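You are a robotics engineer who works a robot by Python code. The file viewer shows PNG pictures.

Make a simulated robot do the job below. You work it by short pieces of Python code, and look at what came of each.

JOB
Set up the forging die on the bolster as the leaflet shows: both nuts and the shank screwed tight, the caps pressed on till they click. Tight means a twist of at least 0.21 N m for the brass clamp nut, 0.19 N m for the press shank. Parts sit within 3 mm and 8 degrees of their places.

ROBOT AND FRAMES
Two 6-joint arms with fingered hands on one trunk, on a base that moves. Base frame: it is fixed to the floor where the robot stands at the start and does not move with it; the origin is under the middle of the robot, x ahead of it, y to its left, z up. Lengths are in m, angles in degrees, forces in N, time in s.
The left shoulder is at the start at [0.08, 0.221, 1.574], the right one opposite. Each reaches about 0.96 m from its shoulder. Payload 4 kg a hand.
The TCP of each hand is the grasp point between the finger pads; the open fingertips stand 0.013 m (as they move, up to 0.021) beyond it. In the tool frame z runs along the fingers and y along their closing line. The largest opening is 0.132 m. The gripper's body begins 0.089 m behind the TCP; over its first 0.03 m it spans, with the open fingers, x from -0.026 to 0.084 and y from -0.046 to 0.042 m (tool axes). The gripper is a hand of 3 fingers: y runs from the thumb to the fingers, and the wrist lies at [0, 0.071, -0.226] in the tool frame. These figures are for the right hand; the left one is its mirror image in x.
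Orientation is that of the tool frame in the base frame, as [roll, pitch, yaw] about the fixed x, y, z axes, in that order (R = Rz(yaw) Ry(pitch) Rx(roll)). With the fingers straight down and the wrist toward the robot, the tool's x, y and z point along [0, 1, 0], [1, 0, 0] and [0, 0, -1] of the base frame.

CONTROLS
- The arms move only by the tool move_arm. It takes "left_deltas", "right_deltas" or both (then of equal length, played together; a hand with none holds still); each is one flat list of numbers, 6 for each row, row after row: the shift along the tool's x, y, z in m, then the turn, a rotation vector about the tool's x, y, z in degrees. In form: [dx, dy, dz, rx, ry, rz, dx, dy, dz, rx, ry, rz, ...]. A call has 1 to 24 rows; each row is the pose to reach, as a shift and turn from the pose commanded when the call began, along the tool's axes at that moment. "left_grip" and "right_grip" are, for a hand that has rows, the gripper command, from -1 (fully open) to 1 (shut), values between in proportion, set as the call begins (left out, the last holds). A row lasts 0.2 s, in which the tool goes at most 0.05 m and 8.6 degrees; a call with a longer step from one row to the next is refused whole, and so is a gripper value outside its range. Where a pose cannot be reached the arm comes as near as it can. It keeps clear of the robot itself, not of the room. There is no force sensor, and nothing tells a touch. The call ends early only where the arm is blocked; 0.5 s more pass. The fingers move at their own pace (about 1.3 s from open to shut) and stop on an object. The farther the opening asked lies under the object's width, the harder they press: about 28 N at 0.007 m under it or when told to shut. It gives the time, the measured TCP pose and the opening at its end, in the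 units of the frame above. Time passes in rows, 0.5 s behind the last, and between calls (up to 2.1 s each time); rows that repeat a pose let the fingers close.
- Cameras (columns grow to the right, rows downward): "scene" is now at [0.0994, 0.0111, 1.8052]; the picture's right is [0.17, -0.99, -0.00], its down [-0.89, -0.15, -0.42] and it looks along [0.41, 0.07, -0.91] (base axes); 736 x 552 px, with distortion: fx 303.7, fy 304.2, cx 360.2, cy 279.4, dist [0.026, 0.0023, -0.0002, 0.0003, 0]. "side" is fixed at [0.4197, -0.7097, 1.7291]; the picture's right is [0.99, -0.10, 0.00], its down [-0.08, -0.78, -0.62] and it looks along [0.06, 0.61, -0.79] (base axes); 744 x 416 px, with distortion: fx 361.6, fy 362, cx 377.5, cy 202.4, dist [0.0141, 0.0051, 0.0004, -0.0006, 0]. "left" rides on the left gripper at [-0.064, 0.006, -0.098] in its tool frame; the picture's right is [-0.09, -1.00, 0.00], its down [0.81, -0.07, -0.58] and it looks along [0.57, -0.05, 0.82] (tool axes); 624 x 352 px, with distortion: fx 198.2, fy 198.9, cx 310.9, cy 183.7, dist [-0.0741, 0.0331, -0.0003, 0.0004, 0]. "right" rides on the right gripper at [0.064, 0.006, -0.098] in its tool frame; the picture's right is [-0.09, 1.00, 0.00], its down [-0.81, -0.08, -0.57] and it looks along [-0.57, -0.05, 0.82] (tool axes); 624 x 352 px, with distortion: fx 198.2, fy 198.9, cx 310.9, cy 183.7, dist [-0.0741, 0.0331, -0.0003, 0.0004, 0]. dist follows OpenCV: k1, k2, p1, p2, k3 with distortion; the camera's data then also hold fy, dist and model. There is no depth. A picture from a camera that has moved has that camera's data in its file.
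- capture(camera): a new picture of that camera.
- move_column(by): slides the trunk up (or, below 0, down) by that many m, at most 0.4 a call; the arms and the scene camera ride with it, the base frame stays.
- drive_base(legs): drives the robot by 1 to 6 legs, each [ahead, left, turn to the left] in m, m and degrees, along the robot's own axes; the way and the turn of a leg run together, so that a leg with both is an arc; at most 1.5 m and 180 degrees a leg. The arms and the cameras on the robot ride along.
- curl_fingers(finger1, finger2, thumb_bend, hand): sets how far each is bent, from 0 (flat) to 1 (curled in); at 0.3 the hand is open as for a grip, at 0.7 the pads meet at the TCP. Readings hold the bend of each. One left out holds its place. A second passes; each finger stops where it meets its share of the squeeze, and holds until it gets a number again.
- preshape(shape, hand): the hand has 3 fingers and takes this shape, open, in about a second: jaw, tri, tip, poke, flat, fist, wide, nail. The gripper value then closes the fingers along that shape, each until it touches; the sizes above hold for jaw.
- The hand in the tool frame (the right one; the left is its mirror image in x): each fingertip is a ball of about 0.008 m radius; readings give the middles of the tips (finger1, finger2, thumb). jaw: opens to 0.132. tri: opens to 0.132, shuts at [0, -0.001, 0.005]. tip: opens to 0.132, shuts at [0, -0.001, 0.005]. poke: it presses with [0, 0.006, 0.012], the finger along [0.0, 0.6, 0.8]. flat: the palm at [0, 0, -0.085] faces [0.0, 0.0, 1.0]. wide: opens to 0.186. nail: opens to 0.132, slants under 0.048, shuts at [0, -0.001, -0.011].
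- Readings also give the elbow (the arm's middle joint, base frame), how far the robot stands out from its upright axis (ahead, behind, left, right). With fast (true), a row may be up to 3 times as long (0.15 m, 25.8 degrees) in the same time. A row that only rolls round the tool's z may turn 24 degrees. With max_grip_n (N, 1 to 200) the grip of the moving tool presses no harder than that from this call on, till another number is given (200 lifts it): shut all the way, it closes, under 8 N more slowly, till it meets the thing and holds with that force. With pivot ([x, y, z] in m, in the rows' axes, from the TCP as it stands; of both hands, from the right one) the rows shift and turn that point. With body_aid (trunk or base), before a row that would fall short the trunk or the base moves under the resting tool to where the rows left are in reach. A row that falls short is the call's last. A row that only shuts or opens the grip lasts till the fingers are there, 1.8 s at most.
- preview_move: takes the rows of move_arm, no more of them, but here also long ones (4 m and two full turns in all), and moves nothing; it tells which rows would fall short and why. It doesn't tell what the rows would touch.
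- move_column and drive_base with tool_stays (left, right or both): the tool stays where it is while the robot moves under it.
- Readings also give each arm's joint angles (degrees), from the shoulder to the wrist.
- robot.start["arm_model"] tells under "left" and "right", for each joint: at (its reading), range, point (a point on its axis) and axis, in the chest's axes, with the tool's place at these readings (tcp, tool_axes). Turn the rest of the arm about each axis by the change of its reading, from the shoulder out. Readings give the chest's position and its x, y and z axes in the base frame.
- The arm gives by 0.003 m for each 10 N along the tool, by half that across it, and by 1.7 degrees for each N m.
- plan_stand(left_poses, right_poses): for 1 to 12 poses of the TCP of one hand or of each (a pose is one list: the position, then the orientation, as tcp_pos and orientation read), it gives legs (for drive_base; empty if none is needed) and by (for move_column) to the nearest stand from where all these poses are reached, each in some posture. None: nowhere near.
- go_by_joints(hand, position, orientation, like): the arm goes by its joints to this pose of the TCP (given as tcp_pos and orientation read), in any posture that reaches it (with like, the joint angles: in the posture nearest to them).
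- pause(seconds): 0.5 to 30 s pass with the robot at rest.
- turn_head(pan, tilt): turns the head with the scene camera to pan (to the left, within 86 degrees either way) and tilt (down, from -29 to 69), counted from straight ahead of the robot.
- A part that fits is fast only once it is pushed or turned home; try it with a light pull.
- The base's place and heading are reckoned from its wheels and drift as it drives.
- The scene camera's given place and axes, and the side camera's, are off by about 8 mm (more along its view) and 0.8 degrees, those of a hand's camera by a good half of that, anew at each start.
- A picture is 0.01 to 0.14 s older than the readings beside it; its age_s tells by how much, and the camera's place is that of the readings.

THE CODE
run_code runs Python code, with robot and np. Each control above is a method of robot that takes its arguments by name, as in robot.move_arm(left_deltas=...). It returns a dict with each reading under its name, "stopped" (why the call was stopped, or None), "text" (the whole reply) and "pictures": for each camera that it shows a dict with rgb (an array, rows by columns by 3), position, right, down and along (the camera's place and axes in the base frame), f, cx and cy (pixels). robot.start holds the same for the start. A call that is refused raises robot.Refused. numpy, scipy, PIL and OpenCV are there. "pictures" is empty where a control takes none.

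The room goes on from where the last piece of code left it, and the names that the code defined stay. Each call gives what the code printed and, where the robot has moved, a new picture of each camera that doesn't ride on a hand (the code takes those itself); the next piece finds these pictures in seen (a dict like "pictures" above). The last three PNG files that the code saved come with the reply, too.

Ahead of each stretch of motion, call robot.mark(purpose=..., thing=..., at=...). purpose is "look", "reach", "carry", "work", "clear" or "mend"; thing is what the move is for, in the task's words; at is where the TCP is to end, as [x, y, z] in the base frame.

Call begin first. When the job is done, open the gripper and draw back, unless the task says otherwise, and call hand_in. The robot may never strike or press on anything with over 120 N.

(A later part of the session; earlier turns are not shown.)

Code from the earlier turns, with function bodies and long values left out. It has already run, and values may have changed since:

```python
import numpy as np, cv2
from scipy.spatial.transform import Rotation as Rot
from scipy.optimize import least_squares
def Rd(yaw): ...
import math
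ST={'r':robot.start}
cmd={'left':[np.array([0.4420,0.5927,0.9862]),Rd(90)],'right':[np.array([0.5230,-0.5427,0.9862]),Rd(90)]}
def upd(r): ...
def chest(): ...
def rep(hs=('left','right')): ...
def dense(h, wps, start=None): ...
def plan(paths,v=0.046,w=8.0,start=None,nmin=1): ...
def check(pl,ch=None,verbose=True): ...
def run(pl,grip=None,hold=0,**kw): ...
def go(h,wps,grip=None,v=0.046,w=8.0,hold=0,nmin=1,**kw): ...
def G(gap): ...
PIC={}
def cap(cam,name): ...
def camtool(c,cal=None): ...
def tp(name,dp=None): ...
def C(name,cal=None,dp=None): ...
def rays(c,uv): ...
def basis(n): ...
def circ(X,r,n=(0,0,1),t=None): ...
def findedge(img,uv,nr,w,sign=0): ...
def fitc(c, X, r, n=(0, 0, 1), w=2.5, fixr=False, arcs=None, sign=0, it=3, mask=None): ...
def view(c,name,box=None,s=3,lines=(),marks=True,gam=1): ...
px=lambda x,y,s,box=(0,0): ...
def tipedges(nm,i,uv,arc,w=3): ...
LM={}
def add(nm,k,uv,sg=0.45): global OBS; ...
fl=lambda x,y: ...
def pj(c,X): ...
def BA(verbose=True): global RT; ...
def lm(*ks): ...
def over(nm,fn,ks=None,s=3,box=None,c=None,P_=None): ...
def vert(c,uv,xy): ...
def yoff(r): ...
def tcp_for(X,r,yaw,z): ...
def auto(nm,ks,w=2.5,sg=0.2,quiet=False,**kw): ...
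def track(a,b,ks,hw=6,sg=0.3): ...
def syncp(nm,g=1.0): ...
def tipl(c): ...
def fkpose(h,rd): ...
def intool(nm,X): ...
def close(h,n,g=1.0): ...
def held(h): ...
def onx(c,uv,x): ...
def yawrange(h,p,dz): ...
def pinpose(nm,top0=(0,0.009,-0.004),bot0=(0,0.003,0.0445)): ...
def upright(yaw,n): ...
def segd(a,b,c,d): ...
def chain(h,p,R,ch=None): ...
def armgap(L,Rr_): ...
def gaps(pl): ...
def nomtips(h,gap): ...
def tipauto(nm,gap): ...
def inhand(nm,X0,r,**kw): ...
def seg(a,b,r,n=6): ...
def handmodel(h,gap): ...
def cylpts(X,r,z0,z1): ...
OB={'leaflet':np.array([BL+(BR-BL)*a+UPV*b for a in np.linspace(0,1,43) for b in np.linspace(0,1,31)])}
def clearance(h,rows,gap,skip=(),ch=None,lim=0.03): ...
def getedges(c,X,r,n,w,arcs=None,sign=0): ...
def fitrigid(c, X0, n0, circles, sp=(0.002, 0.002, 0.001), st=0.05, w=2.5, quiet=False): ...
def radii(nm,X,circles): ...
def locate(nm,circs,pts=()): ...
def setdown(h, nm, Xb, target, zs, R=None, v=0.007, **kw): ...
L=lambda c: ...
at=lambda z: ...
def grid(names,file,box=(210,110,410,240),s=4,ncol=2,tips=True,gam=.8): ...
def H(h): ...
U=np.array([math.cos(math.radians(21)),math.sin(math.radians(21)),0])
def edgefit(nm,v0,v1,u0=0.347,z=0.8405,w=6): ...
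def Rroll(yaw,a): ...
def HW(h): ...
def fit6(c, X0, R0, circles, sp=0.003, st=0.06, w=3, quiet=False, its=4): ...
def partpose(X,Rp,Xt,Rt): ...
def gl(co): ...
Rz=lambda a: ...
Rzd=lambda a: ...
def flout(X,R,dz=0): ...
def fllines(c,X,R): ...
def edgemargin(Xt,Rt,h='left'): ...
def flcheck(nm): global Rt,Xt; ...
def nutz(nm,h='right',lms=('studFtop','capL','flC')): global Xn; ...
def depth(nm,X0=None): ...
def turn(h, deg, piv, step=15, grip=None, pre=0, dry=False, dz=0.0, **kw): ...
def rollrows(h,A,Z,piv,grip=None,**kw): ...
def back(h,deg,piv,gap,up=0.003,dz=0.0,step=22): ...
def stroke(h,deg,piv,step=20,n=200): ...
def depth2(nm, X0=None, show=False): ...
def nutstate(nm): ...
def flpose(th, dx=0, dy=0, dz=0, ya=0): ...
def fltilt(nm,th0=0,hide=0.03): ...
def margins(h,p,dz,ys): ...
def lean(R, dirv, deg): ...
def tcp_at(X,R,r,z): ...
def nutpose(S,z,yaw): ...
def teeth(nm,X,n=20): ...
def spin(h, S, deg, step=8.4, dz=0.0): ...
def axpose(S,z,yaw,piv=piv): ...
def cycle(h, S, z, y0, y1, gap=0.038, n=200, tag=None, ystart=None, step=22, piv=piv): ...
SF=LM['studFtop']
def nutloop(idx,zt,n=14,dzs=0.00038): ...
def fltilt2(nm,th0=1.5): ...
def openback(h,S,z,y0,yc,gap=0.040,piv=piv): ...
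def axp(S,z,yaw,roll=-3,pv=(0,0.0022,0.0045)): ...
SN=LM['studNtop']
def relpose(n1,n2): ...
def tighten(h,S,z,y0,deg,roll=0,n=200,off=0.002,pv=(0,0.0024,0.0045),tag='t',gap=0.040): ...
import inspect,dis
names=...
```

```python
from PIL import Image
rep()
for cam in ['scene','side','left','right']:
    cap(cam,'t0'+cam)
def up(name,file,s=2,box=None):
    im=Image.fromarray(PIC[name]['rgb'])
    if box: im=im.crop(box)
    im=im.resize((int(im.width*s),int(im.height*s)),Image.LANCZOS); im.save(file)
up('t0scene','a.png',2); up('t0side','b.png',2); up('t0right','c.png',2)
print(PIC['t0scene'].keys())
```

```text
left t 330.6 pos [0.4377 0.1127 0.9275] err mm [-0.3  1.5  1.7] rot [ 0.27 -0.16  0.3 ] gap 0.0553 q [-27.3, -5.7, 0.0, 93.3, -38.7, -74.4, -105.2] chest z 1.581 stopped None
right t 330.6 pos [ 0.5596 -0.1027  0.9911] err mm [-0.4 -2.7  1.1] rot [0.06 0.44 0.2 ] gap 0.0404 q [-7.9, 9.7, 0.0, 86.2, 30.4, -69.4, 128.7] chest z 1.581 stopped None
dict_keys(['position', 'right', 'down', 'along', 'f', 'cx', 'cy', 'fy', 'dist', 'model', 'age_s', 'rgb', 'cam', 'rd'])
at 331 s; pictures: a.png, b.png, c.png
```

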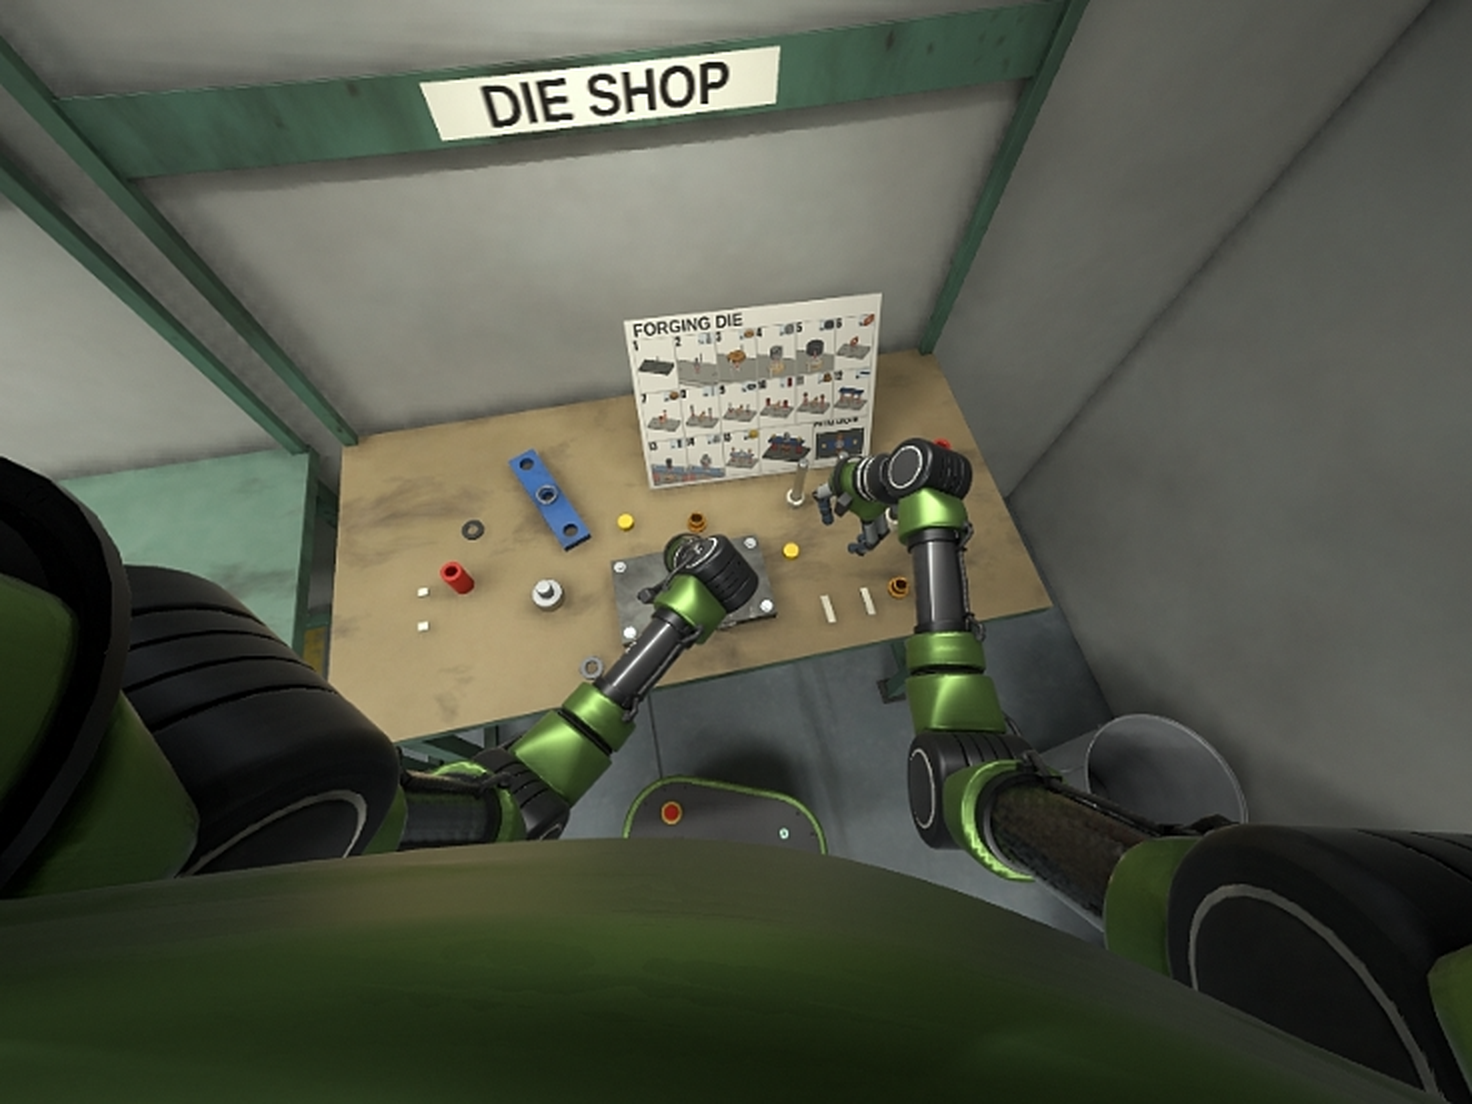

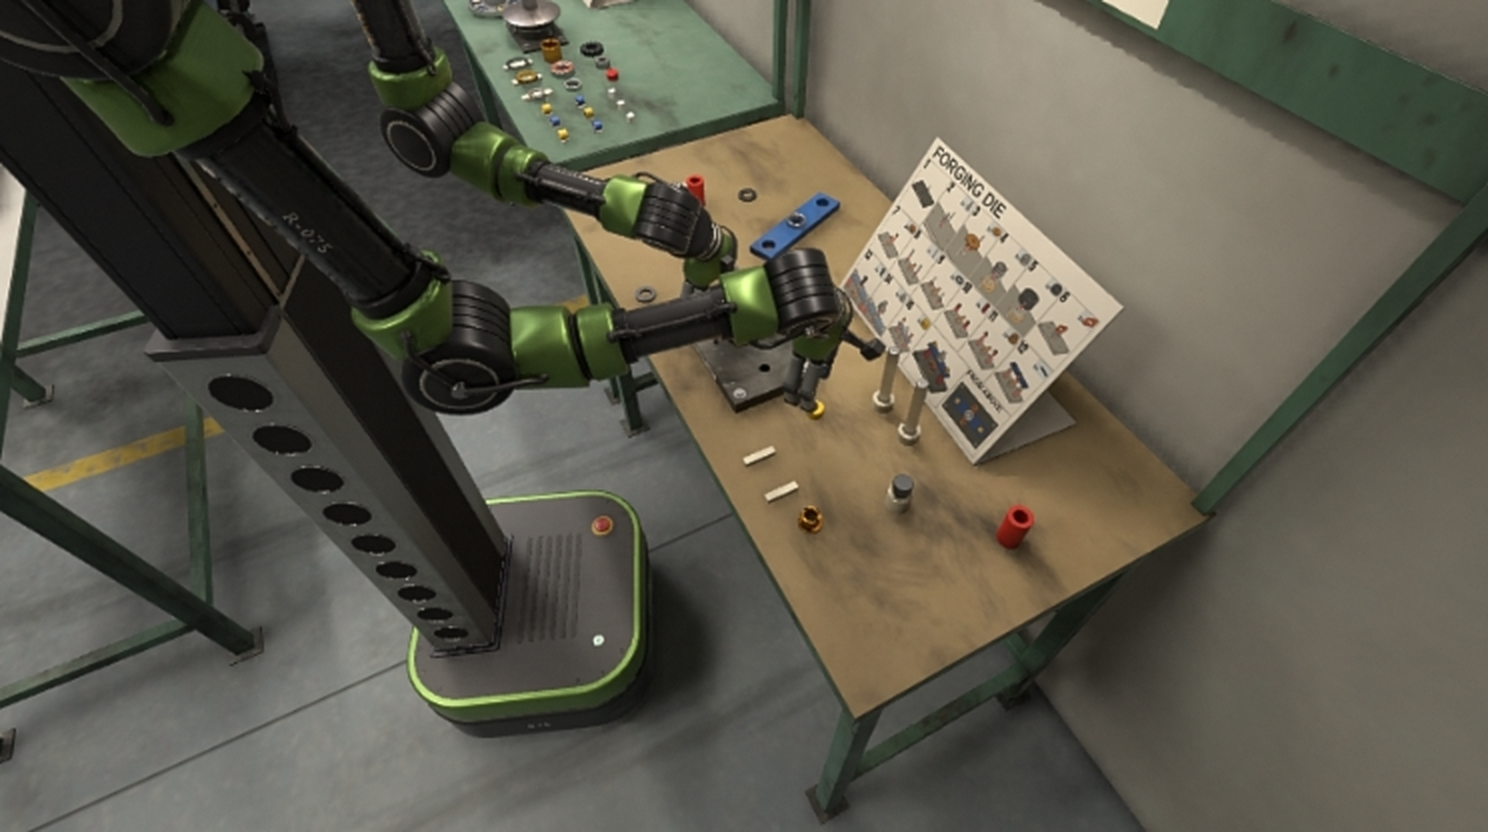

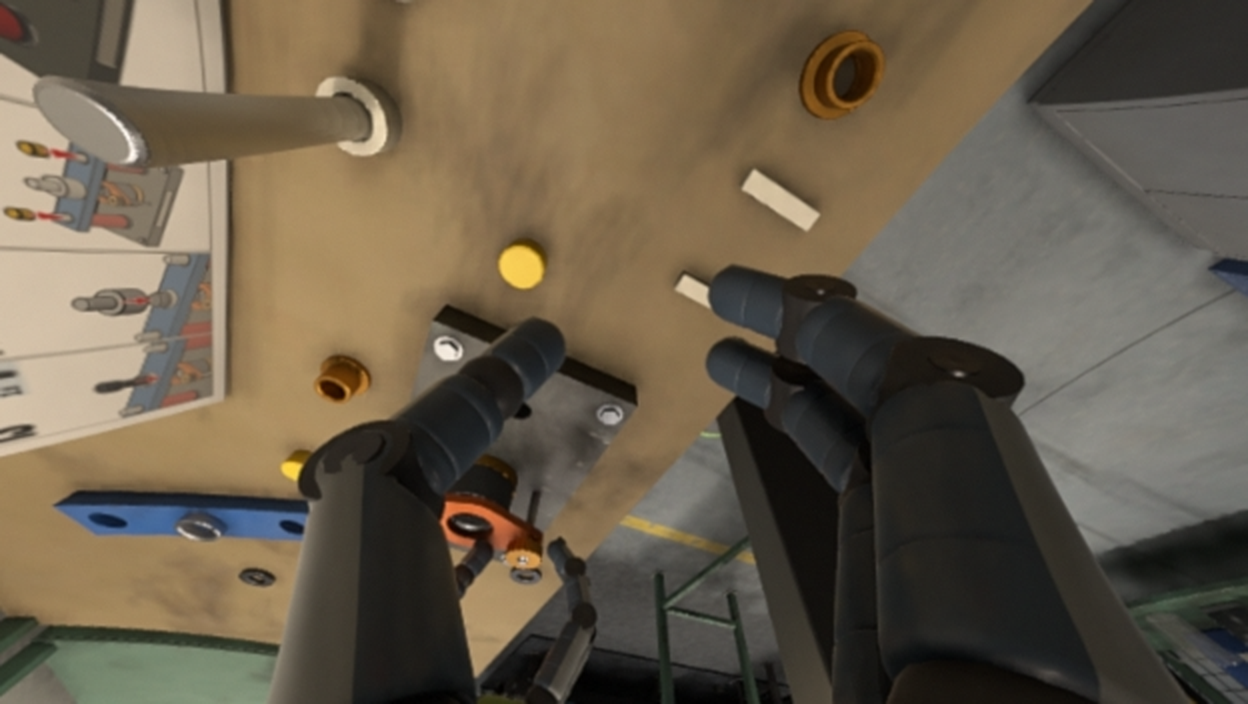

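```python
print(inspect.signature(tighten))
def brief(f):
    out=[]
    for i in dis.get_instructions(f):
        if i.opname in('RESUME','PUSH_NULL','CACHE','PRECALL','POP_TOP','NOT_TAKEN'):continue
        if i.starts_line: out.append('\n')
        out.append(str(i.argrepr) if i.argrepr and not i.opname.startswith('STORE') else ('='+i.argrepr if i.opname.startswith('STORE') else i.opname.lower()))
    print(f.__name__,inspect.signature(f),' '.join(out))
for f in [tighten,axp,relpose,close,go,run,teeth,syncp,locate,yoff,tcp_for]:
    brief(f);print()
print(cmd['left'],cmd['right'])
```

```text
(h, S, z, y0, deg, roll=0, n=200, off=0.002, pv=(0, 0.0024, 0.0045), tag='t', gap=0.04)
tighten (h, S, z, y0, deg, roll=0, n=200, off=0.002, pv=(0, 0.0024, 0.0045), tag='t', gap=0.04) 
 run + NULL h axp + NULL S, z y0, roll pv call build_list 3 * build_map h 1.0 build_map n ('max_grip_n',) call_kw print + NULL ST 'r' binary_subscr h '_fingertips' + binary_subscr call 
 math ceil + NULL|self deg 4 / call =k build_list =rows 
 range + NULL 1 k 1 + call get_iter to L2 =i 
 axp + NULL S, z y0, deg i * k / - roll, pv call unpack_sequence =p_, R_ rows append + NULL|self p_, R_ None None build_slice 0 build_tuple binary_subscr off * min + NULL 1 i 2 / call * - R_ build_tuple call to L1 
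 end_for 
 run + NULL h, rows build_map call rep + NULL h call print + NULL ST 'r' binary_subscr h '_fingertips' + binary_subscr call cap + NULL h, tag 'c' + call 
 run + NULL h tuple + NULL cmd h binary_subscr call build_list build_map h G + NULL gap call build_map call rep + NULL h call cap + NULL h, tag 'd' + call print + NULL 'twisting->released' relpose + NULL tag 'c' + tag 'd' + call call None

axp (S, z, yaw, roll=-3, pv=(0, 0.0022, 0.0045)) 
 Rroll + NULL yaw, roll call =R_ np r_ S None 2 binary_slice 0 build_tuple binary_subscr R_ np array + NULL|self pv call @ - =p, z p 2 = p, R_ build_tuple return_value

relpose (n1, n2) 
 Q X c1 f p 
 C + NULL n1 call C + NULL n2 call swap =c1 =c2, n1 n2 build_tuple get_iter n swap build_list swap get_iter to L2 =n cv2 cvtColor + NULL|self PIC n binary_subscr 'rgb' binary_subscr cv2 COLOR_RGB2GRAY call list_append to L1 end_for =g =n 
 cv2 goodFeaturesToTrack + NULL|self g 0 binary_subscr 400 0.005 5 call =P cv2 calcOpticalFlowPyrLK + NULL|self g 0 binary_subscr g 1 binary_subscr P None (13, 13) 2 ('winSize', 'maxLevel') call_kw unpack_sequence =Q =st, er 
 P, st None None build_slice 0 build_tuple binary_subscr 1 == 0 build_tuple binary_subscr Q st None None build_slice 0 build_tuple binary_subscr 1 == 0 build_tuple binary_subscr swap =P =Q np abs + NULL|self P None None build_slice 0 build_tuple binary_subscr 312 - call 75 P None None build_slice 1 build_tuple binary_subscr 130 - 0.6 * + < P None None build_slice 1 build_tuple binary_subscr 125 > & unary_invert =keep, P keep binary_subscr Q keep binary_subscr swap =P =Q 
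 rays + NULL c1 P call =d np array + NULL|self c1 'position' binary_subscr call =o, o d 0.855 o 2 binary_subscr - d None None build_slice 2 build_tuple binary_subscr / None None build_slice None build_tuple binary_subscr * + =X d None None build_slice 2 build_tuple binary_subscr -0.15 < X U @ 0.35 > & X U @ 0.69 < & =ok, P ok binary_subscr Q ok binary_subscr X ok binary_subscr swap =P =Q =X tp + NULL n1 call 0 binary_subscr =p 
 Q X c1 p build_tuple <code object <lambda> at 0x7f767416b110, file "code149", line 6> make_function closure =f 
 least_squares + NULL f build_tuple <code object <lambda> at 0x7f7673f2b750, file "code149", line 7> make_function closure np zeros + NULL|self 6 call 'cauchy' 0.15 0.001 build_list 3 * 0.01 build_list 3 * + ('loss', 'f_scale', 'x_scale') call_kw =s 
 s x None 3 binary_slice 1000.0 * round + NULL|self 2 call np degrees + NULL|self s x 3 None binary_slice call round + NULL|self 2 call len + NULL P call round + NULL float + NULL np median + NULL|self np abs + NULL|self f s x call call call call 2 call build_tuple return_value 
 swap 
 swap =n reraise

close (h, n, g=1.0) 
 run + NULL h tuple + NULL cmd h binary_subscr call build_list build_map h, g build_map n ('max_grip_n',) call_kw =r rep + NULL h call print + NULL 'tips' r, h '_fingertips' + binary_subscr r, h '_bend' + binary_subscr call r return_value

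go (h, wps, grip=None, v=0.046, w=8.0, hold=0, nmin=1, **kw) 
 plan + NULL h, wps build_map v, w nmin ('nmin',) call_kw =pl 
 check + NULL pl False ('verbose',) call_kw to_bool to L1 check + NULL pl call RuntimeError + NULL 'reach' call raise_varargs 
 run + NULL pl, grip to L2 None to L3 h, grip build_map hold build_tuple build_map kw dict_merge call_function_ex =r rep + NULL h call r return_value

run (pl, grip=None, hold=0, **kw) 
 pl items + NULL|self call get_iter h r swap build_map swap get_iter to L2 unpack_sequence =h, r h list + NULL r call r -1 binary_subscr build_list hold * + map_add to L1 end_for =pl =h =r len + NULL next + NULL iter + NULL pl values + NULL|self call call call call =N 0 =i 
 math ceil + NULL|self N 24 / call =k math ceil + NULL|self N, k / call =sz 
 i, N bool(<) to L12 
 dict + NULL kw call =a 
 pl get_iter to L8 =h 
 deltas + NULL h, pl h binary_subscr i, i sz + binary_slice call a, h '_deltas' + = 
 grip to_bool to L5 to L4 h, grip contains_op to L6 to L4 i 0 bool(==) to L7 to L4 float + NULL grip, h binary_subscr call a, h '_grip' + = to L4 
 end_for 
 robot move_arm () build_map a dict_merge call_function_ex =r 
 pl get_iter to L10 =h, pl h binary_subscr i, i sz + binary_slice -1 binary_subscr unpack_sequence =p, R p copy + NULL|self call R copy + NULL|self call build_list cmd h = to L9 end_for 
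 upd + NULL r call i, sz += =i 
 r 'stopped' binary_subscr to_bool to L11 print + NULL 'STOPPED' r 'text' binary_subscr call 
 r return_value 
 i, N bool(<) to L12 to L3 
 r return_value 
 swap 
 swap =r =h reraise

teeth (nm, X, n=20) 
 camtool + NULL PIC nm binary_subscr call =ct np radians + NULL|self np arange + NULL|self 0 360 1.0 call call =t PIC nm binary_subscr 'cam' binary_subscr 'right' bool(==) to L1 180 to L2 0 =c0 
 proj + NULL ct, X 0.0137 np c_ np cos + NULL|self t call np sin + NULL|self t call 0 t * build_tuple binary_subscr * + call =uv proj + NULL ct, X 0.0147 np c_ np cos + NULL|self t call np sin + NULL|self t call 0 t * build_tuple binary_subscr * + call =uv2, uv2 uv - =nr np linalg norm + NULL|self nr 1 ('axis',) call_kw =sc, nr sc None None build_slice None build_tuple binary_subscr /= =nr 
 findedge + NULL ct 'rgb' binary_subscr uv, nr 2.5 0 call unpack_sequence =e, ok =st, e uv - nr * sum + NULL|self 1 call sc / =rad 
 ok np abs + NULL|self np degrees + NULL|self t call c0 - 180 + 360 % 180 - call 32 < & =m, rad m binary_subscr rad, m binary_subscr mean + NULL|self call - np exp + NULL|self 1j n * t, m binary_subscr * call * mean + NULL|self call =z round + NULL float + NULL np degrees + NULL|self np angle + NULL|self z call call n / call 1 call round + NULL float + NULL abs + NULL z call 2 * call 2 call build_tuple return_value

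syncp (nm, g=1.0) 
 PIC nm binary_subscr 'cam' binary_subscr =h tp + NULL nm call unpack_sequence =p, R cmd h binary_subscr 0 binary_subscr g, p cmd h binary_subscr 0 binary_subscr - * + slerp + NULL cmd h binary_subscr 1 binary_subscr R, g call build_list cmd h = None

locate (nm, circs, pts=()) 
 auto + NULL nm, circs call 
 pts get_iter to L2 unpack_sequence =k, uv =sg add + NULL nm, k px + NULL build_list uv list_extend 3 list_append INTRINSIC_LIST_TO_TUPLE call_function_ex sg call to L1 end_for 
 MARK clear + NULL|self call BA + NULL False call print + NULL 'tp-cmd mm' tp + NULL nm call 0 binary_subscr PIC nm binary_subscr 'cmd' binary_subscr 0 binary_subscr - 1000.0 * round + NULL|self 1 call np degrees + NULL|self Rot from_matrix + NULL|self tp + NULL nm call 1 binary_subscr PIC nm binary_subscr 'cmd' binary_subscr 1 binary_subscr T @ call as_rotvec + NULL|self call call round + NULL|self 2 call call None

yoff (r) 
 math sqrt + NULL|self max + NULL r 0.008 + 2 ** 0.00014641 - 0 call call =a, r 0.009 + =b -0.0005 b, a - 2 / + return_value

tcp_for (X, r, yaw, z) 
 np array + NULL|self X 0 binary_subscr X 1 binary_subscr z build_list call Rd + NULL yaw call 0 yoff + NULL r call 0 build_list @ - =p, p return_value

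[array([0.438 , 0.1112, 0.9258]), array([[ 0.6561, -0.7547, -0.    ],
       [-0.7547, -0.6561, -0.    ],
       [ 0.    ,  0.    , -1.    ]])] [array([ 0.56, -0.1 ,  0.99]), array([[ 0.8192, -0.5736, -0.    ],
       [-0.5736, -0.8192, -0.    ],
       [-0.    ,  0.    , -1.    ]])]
at 331 s; pictures: none, as the robot has not moved
```

```python
def yawof(R): return math.degrees(math.atan2(R[1,1],R[0,1]))
for n in ['q13a','q13b','q13c','q13d','s0','s1','s2','s3','s4','s5c','s5d','t0left']:
    P=PIC[n]
    try:
        c=P['cmd']; rd=P['rd']
        h=P['cam']
        print(n,h,np.round(c[0],4),round(yawof(c[1]),1),np.round(c[1][:,2],3),rd.get(h+'_gap',rd.get(h+'_opening')))
    except Exception as e: print(n,e)
print(list(ST['r'].keys()))
print(yawof(Rd(-49)))
print(SN,SF)
grid(['s2','s3','s4','s5c','s5d','t0left'],'a.png',ncol=2,s=3)
```

```text
q13a left [0.5236 0.1437 0.926 ] -100.0 [-0.009 -0.052 -0.999] None
q13b left [0.5236 0.1437 0.926 ] -100.0 [-0.009 -0.052 -0.999] None
q13c left [0.5241 0.1436 0.926 ] -112.0 [-0.02  -0.049 -0.999] None
q13d left [0.5241 0.1436 0.926 ] -112.0 [-0.02  -0.049 -0.999] None
s0 left [0.4373 0.1103 0.9265] -85.0 [ 0. -0. -1.] None
s1 left [0.4373 0.1103 0.9265] -85.0 [ 0. -0. -1.] None
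s2 left [0.4383 0.1102 0.9265] -112.0 [-0. -0. -1.] None
s3 left [0.4386 0.11   0.9262] -121.0 [-0. -0. -1.] None
s4 left [0.4386 0.11   0.9262] -121.0 [-0. -0. -1.] None
s5c left [0.438  0.1112 0.9258] -139.0 [-0. -0. -1.] None
s5d left [0.438  0.1112 0.9258] -139.0 [-0. -0. -1.] None
t0left left [0.438  0.1112 0.9258] -139.0 [-0. -0. -1.] None
['stopped', 'text', 'clock', 'left_tcp_pos', 'left_orientation', 'left_finger_gap', 'left_shape', 'left_bend', 'left_fingertips', 'left_joint angles', 'left_elbow', 'right_tcp_pos', 'right_orientation', 'right_finger_gap', 'right_shape', 'right_bend', 'right_fingertips', 'right_joint angles', 'right_elbow', "left joints allow a turn about the tool's z of", 'trunk travel left (down, up)', 'robot x, y, heading', 'stands out', 'chest position', 'chest axes', 'head pan, tilt', 'pictures']
-139.0
[0.4375 0.1081 0.9296] [0.5232 0.1413 0.9295]
at 331 s; pictures: a.png
```

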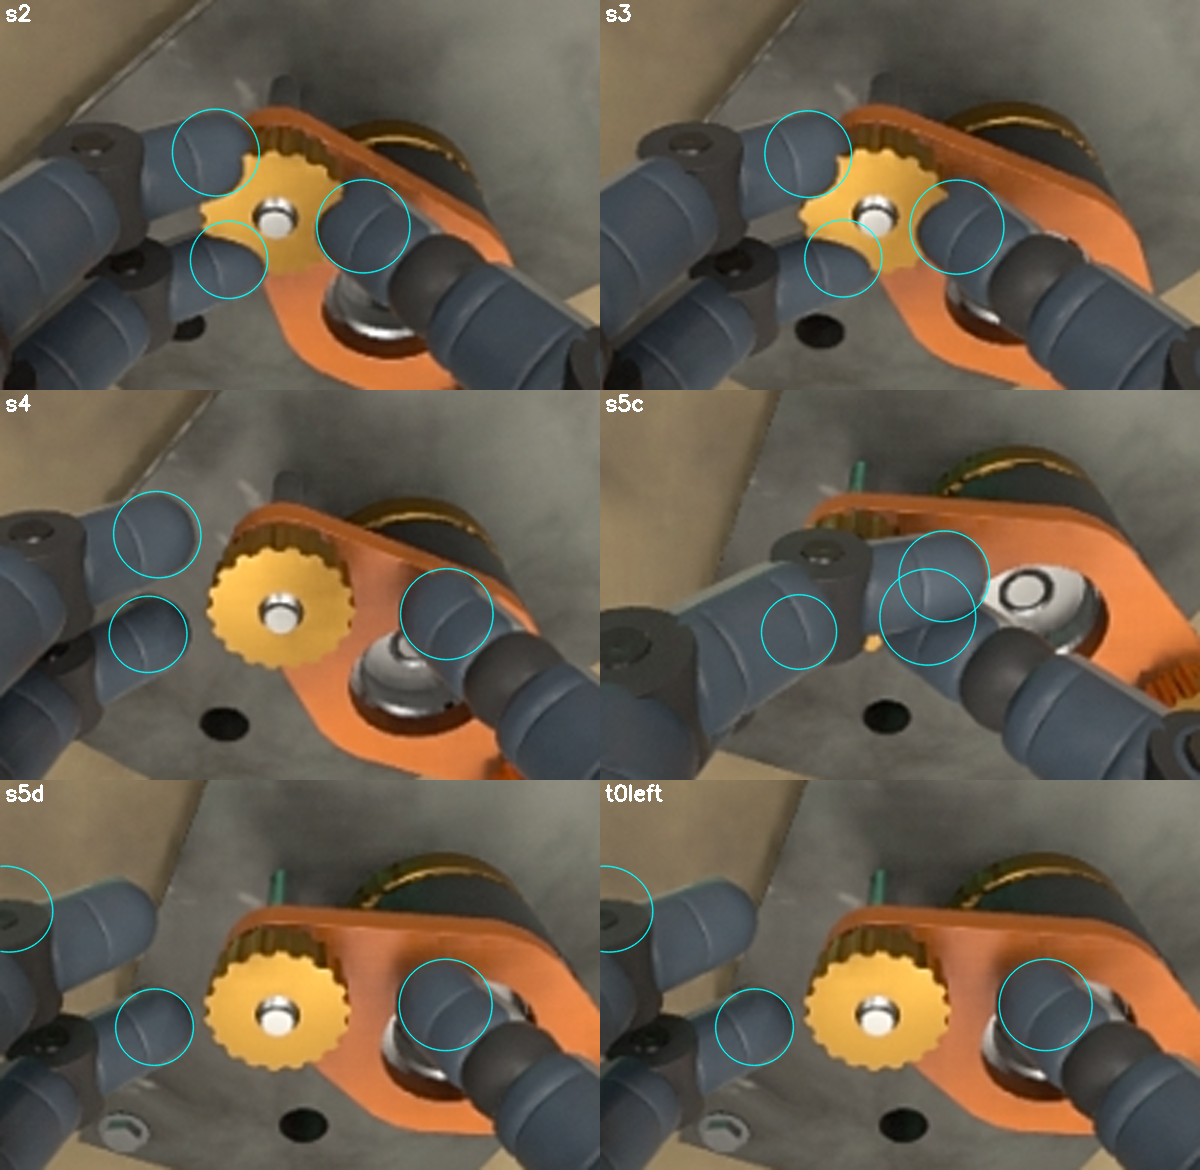

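```python
robot.mark(purpose='work',thing='brass clamp nut',at=[0.439,0.110,0.926])
tighten('left',SN,0.9262,-49,16,roll=0,n=20,off=0.0,tag='t1')
grid(['t0left','t1c','t1d'],'a.png',ncol=2,s=3)
brief(nutstate)
```

```text
[[-0.0119, 0.017, 0.0055], [0.0118, 0.015, 0.0057], [0.0001, -0.0177, 0.0038]]
left t 333.8 pos [0.4397 0.1105 0.9288] err mm [0.  1.4 2.6] rot [-0.36  0.05  0.6 ] gap 0.0139 q [-25.4, -7.9, 0.0, 95.7, -33.6, -64.1, -120.3] chest z 1.5823 stopped None
[[-0.0119, 0.0111, 0.0033], [0.0118, 0.015, 0.0057], [0.0003, -0.0122, 0.0018]]
left t 335.0 pos [0.44   0.1104 0.9266] err mm [0.3 1.3 0.4] rot [ 0.  -0.   0.1] gap 0.0394 q [-25.6, -7.9, 0.0, 95.3, -33.7, -63.8, -120.4] chest z 1.5827 stopped None
twisting->released (array([-0.37, -2.5 , -2.09]), array([ 0.68,  0.04, -0.65]), 50, 0.37)
nutstate (nm) 
 MARK clear + NULL|self call depth2 + NULL nm call =d_ print + NULL nm 'depth' d_ 0 binary_subscr 'in hand' d_ 2 binary_subscr 1000.0 * round + NULL|self 1 call 'teeth' teeth + NULL nm, d_ 2 binary_subscr call call MARK clear + NULL|self call None
at 335 s; pictures: scene, side, a.png
```

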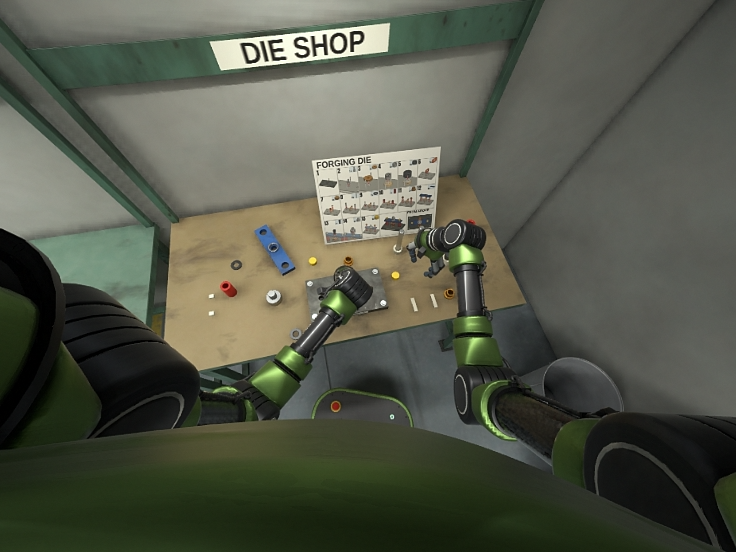

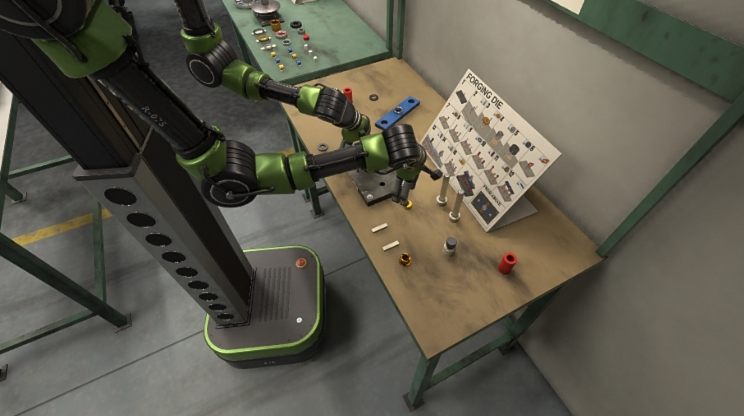

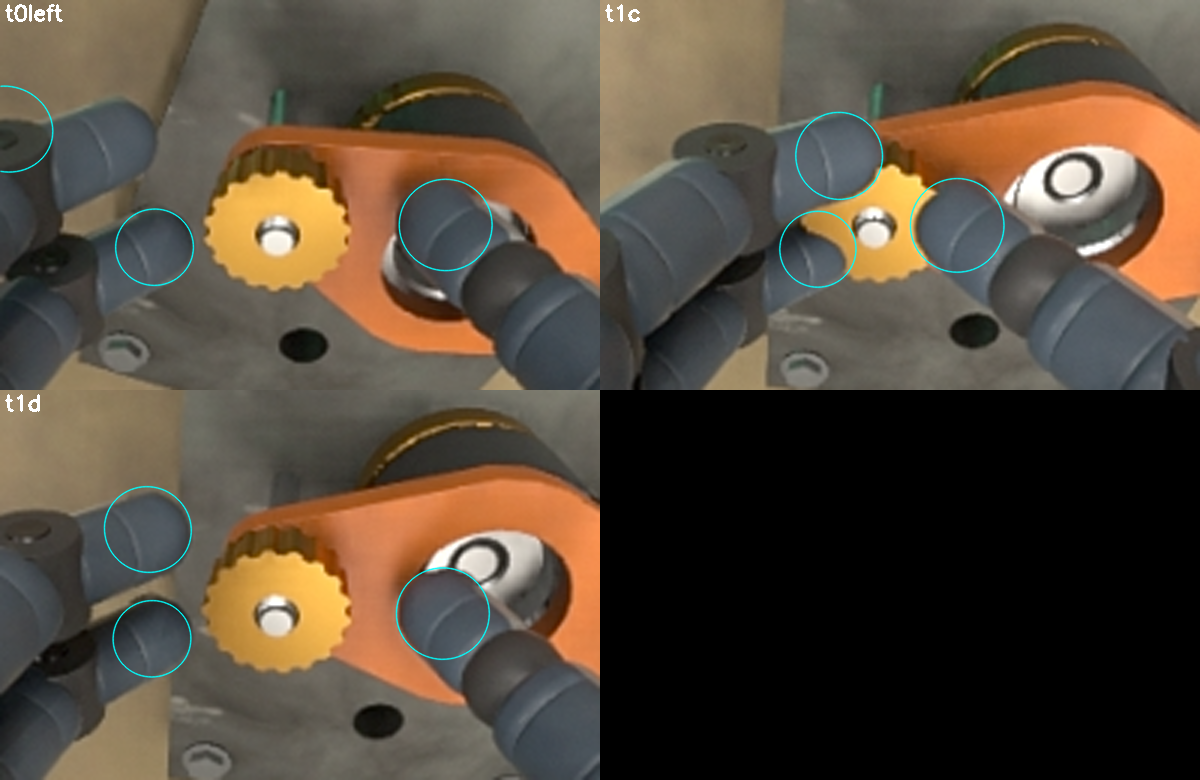

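```python
nutstate('t0left');nutstate('t1d')
for f in [plan,clearance,handmodel,margins,yawrange,check,gaps,inhand,setdown]:
    brief(f);print()
print(ST['r']['trunk travel left (down, up)'])
```

```text
t0left depth -2.52 in hand [3.2 2.9 0.5] teeth (-0.6, 0.48)
t1d depth -2.3 in hand [ 0.3  3.3 -0.5] teeth (-8.8, 0.43)
plan (paths, v=0.046, w=8.0, start=None, nmin=1) 
 paths get_iter h swap build_map swap get_iter to L3 =h, h dense + NULL h, paths h binary_subscr start copy to_bool to L2 start get + NULL|self h call call map_add to L1 end_for =Ds =h paths get_iter h swap build_map swap get_iter to L5 =h, h cost + NULL Ds, h binary_subscr v, w call map_add to L4 end_for =cs =h 
 max + NULL <code object <genexpr> at 0x7f7673f26f30, file "code7", line 46> make_function cs values + NULL|self call get_iter call call =m math ceil + NULL|self m 0.001 - call =N max + NULL N 3 bool(>=) to L6 N 1 + to L7 N nmin call =N 
 paths get_iter h swap build_map swap get_iter to L9 =h, h rows_of + NULL Ds, h binary_subscr cs, h binary_subscr N call map_add to L8 end_for swap =h return_value 
 swap 
 swap =h reraise 
 swap 
 swap =h reraise 
 swap 
 swap =h reraise

clearance (h, rows, gap, skip=(), ch=None, lim=0.03) 
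 handmodel + NULL h, gap call =M build_map =out build_list =S 
 rows get_iter to L2 unpack_sequence =p, R 
 chain + NULL h, p R, ch call =cn, S append + NULL|self np c_ p, M None None build_slice None 3 build_slice build_tuple binary_subscr R T @ + M None None build_slice 3 build_tuple binary_subscr build_tuple binary_subscr call S append + NULL|self np array + NULL|self seg + NULL cn 1 binary_subscr cn 2 binary_subscr 0.052 12 call np r_ cn 1 binary_subscr 0.07 build_tuple binary_subscr build_list + call call to L1 
 end_for 
 np vstack + NULL|self S call =S 
 OB items + NULL|self call get_iter to L6 unpack_sequence =k, Pn 
 k, skip contains_op to L4 to L3 
 cKDTree + NULL Pn call query + NULL|self S None None build_slice None 3 build_slice build_tuple binary_subscr call 0 binary_subscr S None None build_slice 3 build_tuple binary_subscr - min + NULL|self call =d 
 d, lim bool(<) to L5 to L3 round + NULL float + NULL d call 3 call out, k = to L3 
 end_for 
 out return_value

handmodel (h, gap) 
 h 'right' bool(==) to L1 1 to L2 -1 =s, gap 2 / 0.008 + =g build_list =S 
 np interp + NULL|self gap build_list (0, 0.04, 0.05, 0.132) list_extend build_list (0.024, 0.0412, 0.045, 0.0663) list_extend call =yd np interp + NULL|self gap build_list (0, 0.05, 0.132) list_extend build_list (-0.014, -0.0156, -0.022) list_extend call =zd np interp + NULL|self gap build_list (0, 0.04, 0.05, 0.132) list_extend build_list (0.038, 0.048, 0.0503, 0.056) list_extend call =ym 
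 (-0.0121, 0.0121) get_iter to L4 =x 
 S seg + NULL x, g 0.005 build_list x, yd zd build_list 0.009 3 call seg + NULL x, yd zd build_list x, ym -0.048 build_list 0.0115 4 call + seg + NULL x, ym -0.048 build_list x 0.028 -0.095 build_list 0.013 4 call + += =S to L3 
 end_for 
 S seg + NULL 0 g unary_negative 0.001 - 0.004 build_list 0 yd unary_negative zd build_list 0.01 3 call seg + NULL 0 yd unary_negative zd build_list 0 ym unary_negative 0.004 - -0.046 build_list 0.012 4 call + seg + NULL 0 ym unary_negative 0.004 - -0.046 build_list build_list (0, -0.028, -0.095) list_extend 0.014 4 call + += =S 
 S seg + NULL build_list (0, -0.02, -0.115) list_extend build_list (0, 0.02, -0.115) list_extend 0.03 3 call seg + NULL s 0.03 * 0.004 -0.125 build_list s 0.068 * 0.006 -0.108 build_list 0.019 3 call + += =S 
 S seg + NULL build_list (0, 0, -0.145) list_extend build_list (0, 0.071, -0.226) list_extend 0.045 4 call np array + NULL|self build_list (0, 0.071, -0.226, 0.06) list_extend call build_list + += =S 
 np array + NULL|self S call return_value

margins (h, p, dz, ys) 
 np array + NULL|self 0.005 0 1.574 dz + build_list call =ch build_list =out 
 ys get_iter to L4 =y 
 aik + NULL h np array + NULL|self p call Rd + NULL y call ch call =o, out append + NULL|self o to_bool to L2 round + NULL 115 abs + NULL o 0 binary_subscr 0 binary_subscr 5 binary_subscr call - call round + NULL o 0 binary_subscr 0 binary_subscr 3 binary_subscr call build_tuple to L3 None call to L1 
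 end_for 
 out return_value

yawrange (h, p, dz) 
 np array + NULL|self 0.005 0 1.574 dz + build_list call =ch range + NULL -180 180 5 call get_iter y swap build_list swap get_iter to L3 =y <code object <lambda> at 0x7f767370ab30, file "code23", line 10> make_function aik + NULL h np array + NULL|self p call Rd + NULL y call ch call call to_bool to L2 to L1 y list_append to L1 end_for =ok =y 
 build_list =seg 
 ok get_iter to L6 =y 
 seg to_bool to L5 y, seg -1 binary_subscr 1 binary_subscr - 5 bool(==) to L5 y, seg -1 binary_subscr 1 = to L4 
 seg append + NULL|self y, y build_list call to L4 
 end_for 
 seg return_value 
 swap 
 swap =y reraise

check (pl, ch=None, verbose=True) 
 ch h 
 ch to L1 chest + NULL call to L2 ch =ch True =ok 
 pl items + NULL|self call get_iter extended_arg to L11 unpack_sequence =h =rows 
 build_list =qs build_list =ms 
 rows get_iter to L6 unpack_sequence =p, R 
 aik + NULL h p, R ch call =o 
 o to_bool to L5 qs append + NULL|self np full + NULL|self 7 np nan call call ms append + NULL|self -99 call to L4 
 qs append + NULL|self o 0 binary_subscr 0 binary_subscr call ms append + NULL|self o 0 binary_subscr 1 binary_subscr call to L4 
 end_for 
 np array + NULL|self qs call =qs len + NULL qs call 1 bool(>) to L7 np nanmax + NULL|self np abs + NULL|self np diff + NULL|self qs 0 ('axis',) call_kw call call to L8 0 =jump 
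 min + NULL ch h build_tuple <code object <genexpr> at 0x7f7673f64810, file "code7", line 61> make_function closure qs get_iter call call =el 
 verbose to_bool to L9 print + NULL h len + NULL rows call 'rows; margins' np round + NULL|self ms call astype + NULL|self int call tolist + NULL|self call 'max jump' round + NULL jump call 'end q' qs -1 binary_subscr round + NULL|self 0 call 'elbow z min' round + NULL el 3 call call 
 ok min + NULL ms call -8 > copy to_bool to L10 jump 60 < &= =ok extended_arg to L3 
 end_for 
 ok return_value

gaps (pl) 
 pl 
 len + NULL next + NULL iter + NULL pl values + NULL|self call call call call =N round + NULL min + NULL pl build_tuple <code object <genexpr> at 0x7f7673f89790, file "code31", line 10> make_function closure range + NULL N call get_iter call call 3 call return_value

inhand (nm, X0, r, **kw) 
 fitc + NULL camtool + NULL PIC nm binary_subscr call X0, r build_tuple build_map kw dict_merge call_function_ex =f, f return_value

setdown (h, nm, Xb, target, zs, R=None, v=0.007, **kw) 
 syncp + NULL nm call R to L1 cmd h binary_subscr 1 binary_subscr to L2 R =R 
 enumerate + NULL zs call get_iter i z swap build_list swap get_iter to L7 unpack_sequence =i, z np array + NULL|self target 0 binary_subscr target 1 binary_subscr z build_list call R, Xb @ - R 0 i 0 bool(==) to L4 0.5 to L6 i 1 bool(==) to L5 0.7 to L6 1 build_tuple list_append to L3 end_for =w =i =z 
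 go + NULL h, w build_tuple 'v' v build_map kw dict_merge call_function_ex return_value 
 swap 
 swap =z =i reraise

[-0.836, 0.004]
at 335 s; pictures: none, as the robot has not moved
```

```python
hL=np.array(LM['holeL'][:2]);hR=np.array(LM['holeR'][:2]);hC=np.array(LM['holeC'][:2])
def P3(k,z): 
    v=LM[k] if isinstance(k,str) else k
    return np.array([v[0],v[1],z])
T=[('right','pil1',P3('pil1top',0.95)),('right','pil2',P3('pil2top',0.95)),('right','holeL hi',P3(hL,0.99)),('right','holeR hi',P3(hR,0.99)),('right','holeR lo',P3(hR,0.92)),('right','holeR 1.04',P3(hR,1.04)),
('right','redR',P3('redRtop',0.895)),('right','bushR',P3('bushR',0.86)),('right','punch',P3('punchtop',0.895)),('right','centre',P3(hC,1.0)),('right','capR',P3('capR',0.855)),('right','bushF',P3('bushF',0.86)),
('left','washN',P3('washerN',0.842)),('left','washF',P3('washerF',0.842)),('left','holeL hi',P3(hL,0.99)),('left','holeL 1.04',P3(hL,1.04)),('left','holeL lo',P3(hL,0.89)),('left','holeR hi',P3(hR,0.99)),('left','holeR lo',P3(hR,0.89)),('left','redL',P3('redLtop',0.895)),('left','bushF',P3('bushF',0.86)),('left','blue',P3('blueC',0.855)),('left','centre',P3(hC,0.99)),('left','shank',P3('shanktop',0.86)),('left','capL',P3('capL',0.855))]
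for h,n,p in T:
    print(h[0],n.ljust(10),' | '.join(str(yawrange(h,p,dz)).replace(' ','') for dz in [0,-0.08,-0.16,-0.25]))
```

```text
r pil1       [[-115,-80],[-65,-30]] | [[-155,-85],[-60,10]] | [[-180,-85],[-60,40],[175,175]] | [[-170,-85],[-60,25]]
r pil2       [[-110,-85],[-70,-45]] | [[-155,-90],[-70,0]] | [[-180,-90],[-65,25],[175,175]] | [[-180,-90],[-65,20]]
r holeL hi   [[-180,-50],[-30,95]] | [[-150,-55],[-30,65]] | [[-130,-55],[-30,50]] | [[-115,-55],[-25,30]]
r holeR hi   [[-175,-70],[-50,60]] | [[-155,-70],[-45,40]] | [[-140,-70],[-45,20]] | [[-120,-75],[-40,5]]
r holeR lo   [[-180,-70],[-50,95],[150,175]] | [[-175,-70],[-50,55]] | [[-155,-70],[-45,35]] | [[-135,-75],[-45,20]]
r holeR 1.04 [[-160,-70],[-45,45]] | [[-145,-70],[-45,30]] | [[-130,-75],[-45,10]] | [[-105,-75],[-40,-10]]
r redR       [] | [] | [] | [[-135,-105],[-85,-55]]
r bushR      [[-180,-100],[-80,45],[130,175]] | [[-180,-100],[-80,35],[140,175]] | [[-180,-100],[-80,10],[165,175]] | [[-175,-105],[-80,-5]]
r punch      [[-135,-95],[-80,-40]] | [[-180,-100],[-80,5],[175,175]] | [[-180,-100],[-75,40],[140,175]] | [[-180,-100],[-75,10],[175,175]]
r centre     [[-170,-60],[-40,70]] | [[-145,-60],[-35,50]] | [[-130,-65],[-35,30]] | [[-110,-65],[-35,15]]
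r capR       [[-140,-75],[-60,0]] | [[-180,-80],[-60,55],[165,175]] | [[-180,-80],[-60,45],[175,175]] | [[-165,-80],[-55,25]]
r bushF      [] | [[-85,-65],[-50,-25]] | [[-130,-65],[-45,20]] | [[-165,-70],[-45,55]]
l washN      [[-180,-85],[-75,75],[125,175]] | [[-180,-90],[-70,35],[165,175]] | [[-175,-90],[-70,15]] | [[-155,-90],[-70,-5]]
l washF      [[-100,-60],[-50,-10]] | [[-155,-65],[-45,45]] | [[-180,-65],[-45,75],[175,175]] | [[-155,-65],[-45,45]]
l holeL hi   [[-180,-105],[-80,10],[165,175]] | [[-175,-105],[-80,-10]] | [[-160,-105],[-80,-25]] | [[-130,-110],[-75,-55]]
l holeL 1.04 [[-180,-105],[-80,0],[175,175]] | [[-165,-105],[-80,-20]] | [[-145,-110],[-75,-40]] | []
l holeL lo   [[-180,-100],[-85,40],[135,175]] | [[-180,-105],[-85,15],[160,175]] | [[-180,-105],[-80,-5]] | [[-165,-105],[-80,-25]]
l holeR hi   [[-180,-125],[-100,0],[140,175]] | [[-180,-125],[-100,-20],[155,175]] | [[-180,-125],[-100,-35],[170,175]] | [[-165,-130],[-95,-60]]
l holeR lo   [[-180,-120],[-105,175]] | [[-180,-120],[-100,5],[130,175]] | [[-180,-125],[-100,-15],[150,175]] | [[-180,-125],[-100,-35],[170,175]]
l redL       [[-180,-60],[-40,175]] | [[-165,-60],[-40,65]] | [[-145,-60],[-40,45]] | [[-125,-65],[-35,25]]
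l bushF      [[-170,-105],[-90,-30]] | [[-180,-110],[-90,30],[135,175]] | [[-180,-110],[-85,15],[145,175]] | [[-180,-110],[-85,-5],[170,175]]
l blue       [[-105,-75],[-65,-35]] | [[-165,-80],[-60,25]] | [[-180,-80],[-60,70],[150,175]] | [[-170,-80],[-55,30]]
l centre     [[-180,-115],[-95,0],[150,175]] | [[-180,-115],[-90,-15],[170,175]] | [[-175,-115],[-90,-35]] | [[-150,-120],[-85,-60]]
l shank      [[-180,-75],[-60,90],[135,175]] | [[-180,-75],[-60,45]] | [[-165,-80],[-55,25]] | [[-145,-80],[-55,10]]
l capL       [[-170,-95],[-75,5]] | [[-180,-95],[-75,175]] | [[-180,-95],[-75,25],[165,175]] | [[-175,-100],[-70,5]]
at 335 s; pictures: none, as the robot has not moved
```

```python
for k in ['nutL']: OB.pop(k,None)
brief(cylpts); brief(dense); brief(upd); brief(chest); brief(auto); brief(cap)
pl0=cmd['left'][0].copy()
Wf=np.array(LM['washerF']);Wn=np.array(LM['washerN'])
P1=np.array(LM['pil1top']);P2=np.array(LM['pil2top'])
pr=tcp_for(P1,0.008,-30,0.988+0.08)
pl=plan({'left':[(pl0+[0,0,0.045],-65,0.02,0.6),(np.r_[Wf[:2],0.905+0.08],-30,0,1)],
         'right':[(pr,-30,0,1)]},v=0.046)
print(check(pl),gaps(pl))
print(clearance('left',pl['left'],0.04),clearance('right',pl['right'],0.04))
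ch8=chest()+[0,0,-0.08]
for y in [-50,-40,-30,-20,-10,0]:
    print(y,clearance('right',[(tcp_for(P1,0.008,y,z),Rd(y)) for z in(0.99,0.945)],0.04,ch=ch8,lim=0.06,skip=('pil1top',)),clearance('right',[(tcp_for(P2,0.008,y,z),Rd(y)) for z in(0.99,0.945)],0.04,ch=ch8,lim=0.06,skip=('pil1top','pil2top')))
```

```text
cylpts (X, r, z0, z1) 
 np linspace + NULL|self 0 2 np pi * 12 False ('endpoint',) call_kw =t np vstack + NULL|self np linspace + NULL|self z0, z1 max + NULL 2 int + NULL z1, z0 - 0.008 / call 1 + call call get_iter z swap build_list swap get_iter to L2 =z circ + NULL X 0 binary_subscr X 1 binary_subscr z build_list r, t ('t',) call_kw list_append to L1 end_for swap =z call return_value 
 swap 
 swap =z reraise
dense (h, wps, start=None) 
 start copy to_bool to L1 cmd h binary_subscr =s0 np array + NULL|self s0 0 binary_subscr float call s0 1 binary_subscr build_tuple build_list =pts 0 build_list =bl build_list =sp 
 wps get_iter to L12 =w 
 len + NULL w call 1 bool(>) to L3 w 1 binary_subscr to L4 None =R 
 R to L5 pts -1 binary_subscr 1 binary_subscr to L7 np isscalar + NULL|self R call to_bool to L6 Rd + NULL R call to L7 R =R 
 pts append + NULL|self np array + NULL|self w 0 binary_subscr float call R build_tuple call bl append + NULL|self len + NULL w call 2 bool(>) to L8 w 2 binary_subscr to L9 0 call sp append + NULL|self len + NULL w call 3 bool(>) to L10 w 3 binary_subscr to L11 1 call to L2 
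 end_for 
 len + NULL pts call 1 - =n range + NULL n call get_iter i swap build_list swap get_iter to L14 =i max + NULL np linalg norm + NULL|self pts, i 1 + binary_subscr 0 binary_subscr pts, i binary_subscr 0 binary_subscr - call 1e-06 call list_append to L13 end_for =ln =i pts 0 binary_subscr sp 0 binary_subscr build_tuple build_list =out 
 range + NULL n call get_iter extended_arg to L26 =i 
 i 0 bool(>) to L16 min + NULL bl, i binary_subscr ln, i binary_subscr / 0.5 call to L17 0 =t0 1 i, n 1 - bool(<) to L18 min + NULL bl, i 1 + binary_subscr ln, i binary_subscr / 0.5 call to L19 0 - =t1 
 np linspace + NULL|self t0, t1 40 call 1 None binary_slice get_iter to L21 =t, out append + NULL|self mix + NULL pts, i binary_subscr pts, i 1 + binary_subscr t call sp, i binary_subscr build_tuple call to L20 end_for 
 i, n 1 - bool(<) to L22 to L15 t1 1 bool(<) to L23 to L15 
 mix + NULL pts, i binary_subscr pts, i 1 + binary_subscr t1 call =A mix + NULL pts, i 1 + binary_subscr pts, i 2 + binary_subscr min + NULL bl, i 1 + binary_subscr ln, i 1 + binary_subscr / 0.5 call call =B 
 np linspace + NULL|self 0 1 30 call 1 None binary_slice get_iter to L25 =t, out append + NULL|self mix + NULL mix + NULL A pts, i 1 + binary_subscr t call mix + NULL pts, i 1 + binary_subscr B t call t call sp, i binary_subscr 1 t - * sp, i 1 + binary_subscr t * + build_tuple call to L24 end_for extended_arg to L15 
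 end_for 
 out return_value 
 swap 
 swap =i reraise
upd (r) 
 'left_tcp_pos' r contains_op to L6 
 r ST 'r' = LOG append + NULL|self r items + NULL|self call get_iter k v swap build_map swap get_iter to L3 unpack_sequence =k, v k ('pictures', 'text') contains_op to L2 to L1 k, v map_add to L1 end_for swap =v =k cmd get_iter h swap build_map swap get_iter to L5 =h, h cmd h binary_subscr 0 binary_subscr copy + NULL|self call cmd h binary_subscr 1 binary_subscr copy + NULL|self call build_tuple map_add to L4 end_for swap =h build_tuple call 
 r return_value 
 swap 
 swap =v =k reraise 
 swap 
 swap =h reraise
chest () np array + NULL|self ST 'r' binary_subscr 'chest position' binary_subscr call return_value
auto (nm, ks, w=2.5, sg=0.2, quiet=False, **kw) 
 C + NULL nm call =c 
 ks get_iter to L3 =k 
 fitc + NULL c LM k binary_subscr RAD k binary_subscr build_tuple 'w' w build_map kw dict_merge call_function_ex =f add + NULL nm, k f 'uv' binary_subscr sg call 
 quiet to_bool to L2 to L1 print + NULL nm, k 'd mm' f 'X' binary_subscr LM k binary_subscr - 1000 * round + NULL|self 1 call None 2 binary_slice 'r' round + NULL f 'r' binary_subscr 1000 * 2 call 'med' round + NULL f 'med' binary_subscr 2 call 'n' f 'n' binary_subscr call to L1 
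 end_for None
cap (cam, name) 
 robot capture + NULL|self cam ('camera',) call_kw =r dict + NULL r 'pictures' binary_subscr cam binary_subscr call =c, cam c 'cam' = 
 'left_tcp_pos' r contains_op to L1 r to L2 ST 'r' binary_subscr items + NULL|self call get_iter k v swap build_map swap get_iter to L5 unpack_sequence =k, v k ('pictures', 'text') contains_op to L4 to L3 k, v map_add to L3 end_for swap =v =k c 'rd' = 
 cam cmd contains_op to L6 cmd cam binary_subscr 0 binary_subscr copy + NULL|self call cmd cam binary_subscr 1 binary_subscr copy + NULL|self call build_tuple c 'cmd' = 
 c PIC name = c return_value 
 swap 
 swap =v =k reraise
left 12 rows; margins [50, 45, 43, 39, 36, 33, 30, 28, 26, 26, 26, 27] max jump 7 end q [  31.   17.    0.   75.  -22.  -57. -145.] elbow z min 1.206
right 12 rows; margins [43, 43, 43, 42, 42, 42, 42, 43, 42, 39, 36, 35] max jump 3 end q [-13.  36.   0.  60.  31. -68. 128.] elbow z min 1.222
True 0.242
{'ringtop': 0.025, 'studNtop': 0.016, 'flangeS': 0.013, 'nutN': 0.008} {}
-50 {'pil2top': 0.037} {}
-40 {'pil2top': 0.03} {}
-30 {'pil2top': 0.023} {}
-20 {'pil2top': 0.017} {}
-10 {'pil2top': 0.012} {}
Traceback (most recent call last):
  File "code159", line 13, in <module>
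    print(y,clearance('right',[(tcp_for(P1,0.008,y,z),Rd(y)) for z in(0.99,0.945)],0.04,ch=ch8,lim=0.06,skip=('pil1top',)),clearance('right',[(tcp_for(P2,0.008,y,z),Rd(y)) for z in(0.99,0.945)],0.04,ch=ch8,lim=0.06,skip=('pil1top','pil2top')))
                                                                                                                           ~~~~~~~~~^^^^^^^^^^^^^^^^^^^^^^^^^^^^^^^^^^^^^^^^^^^^^^^^^^^^^^^^^^^^^^^^^^^^^^^^^^^^^^^^^^^^^^^^^^^^^^^^^^^^^^^^^^^^^^
  File "code43", line 21, in clearance
    cn=chain(h,p,R,ch);S.append(np.c_[p+M[:,:3]@R.T,M[:,3]]);S.append(np.array(seg(cn[1],cn[2],.052,12)+[np.r_[cn[1],.07]]))
  File "code31", line 5, in chain
    ch=chest() if ch is None else ch;q=aik(h,p,R,ch)[0][0];pts=armpts(h,q,ch)
                                       ~~~~~~~~~~~~~^^^
IndexError: list index out of range
at 335 s; pictures: none, as the robot has not moved
```

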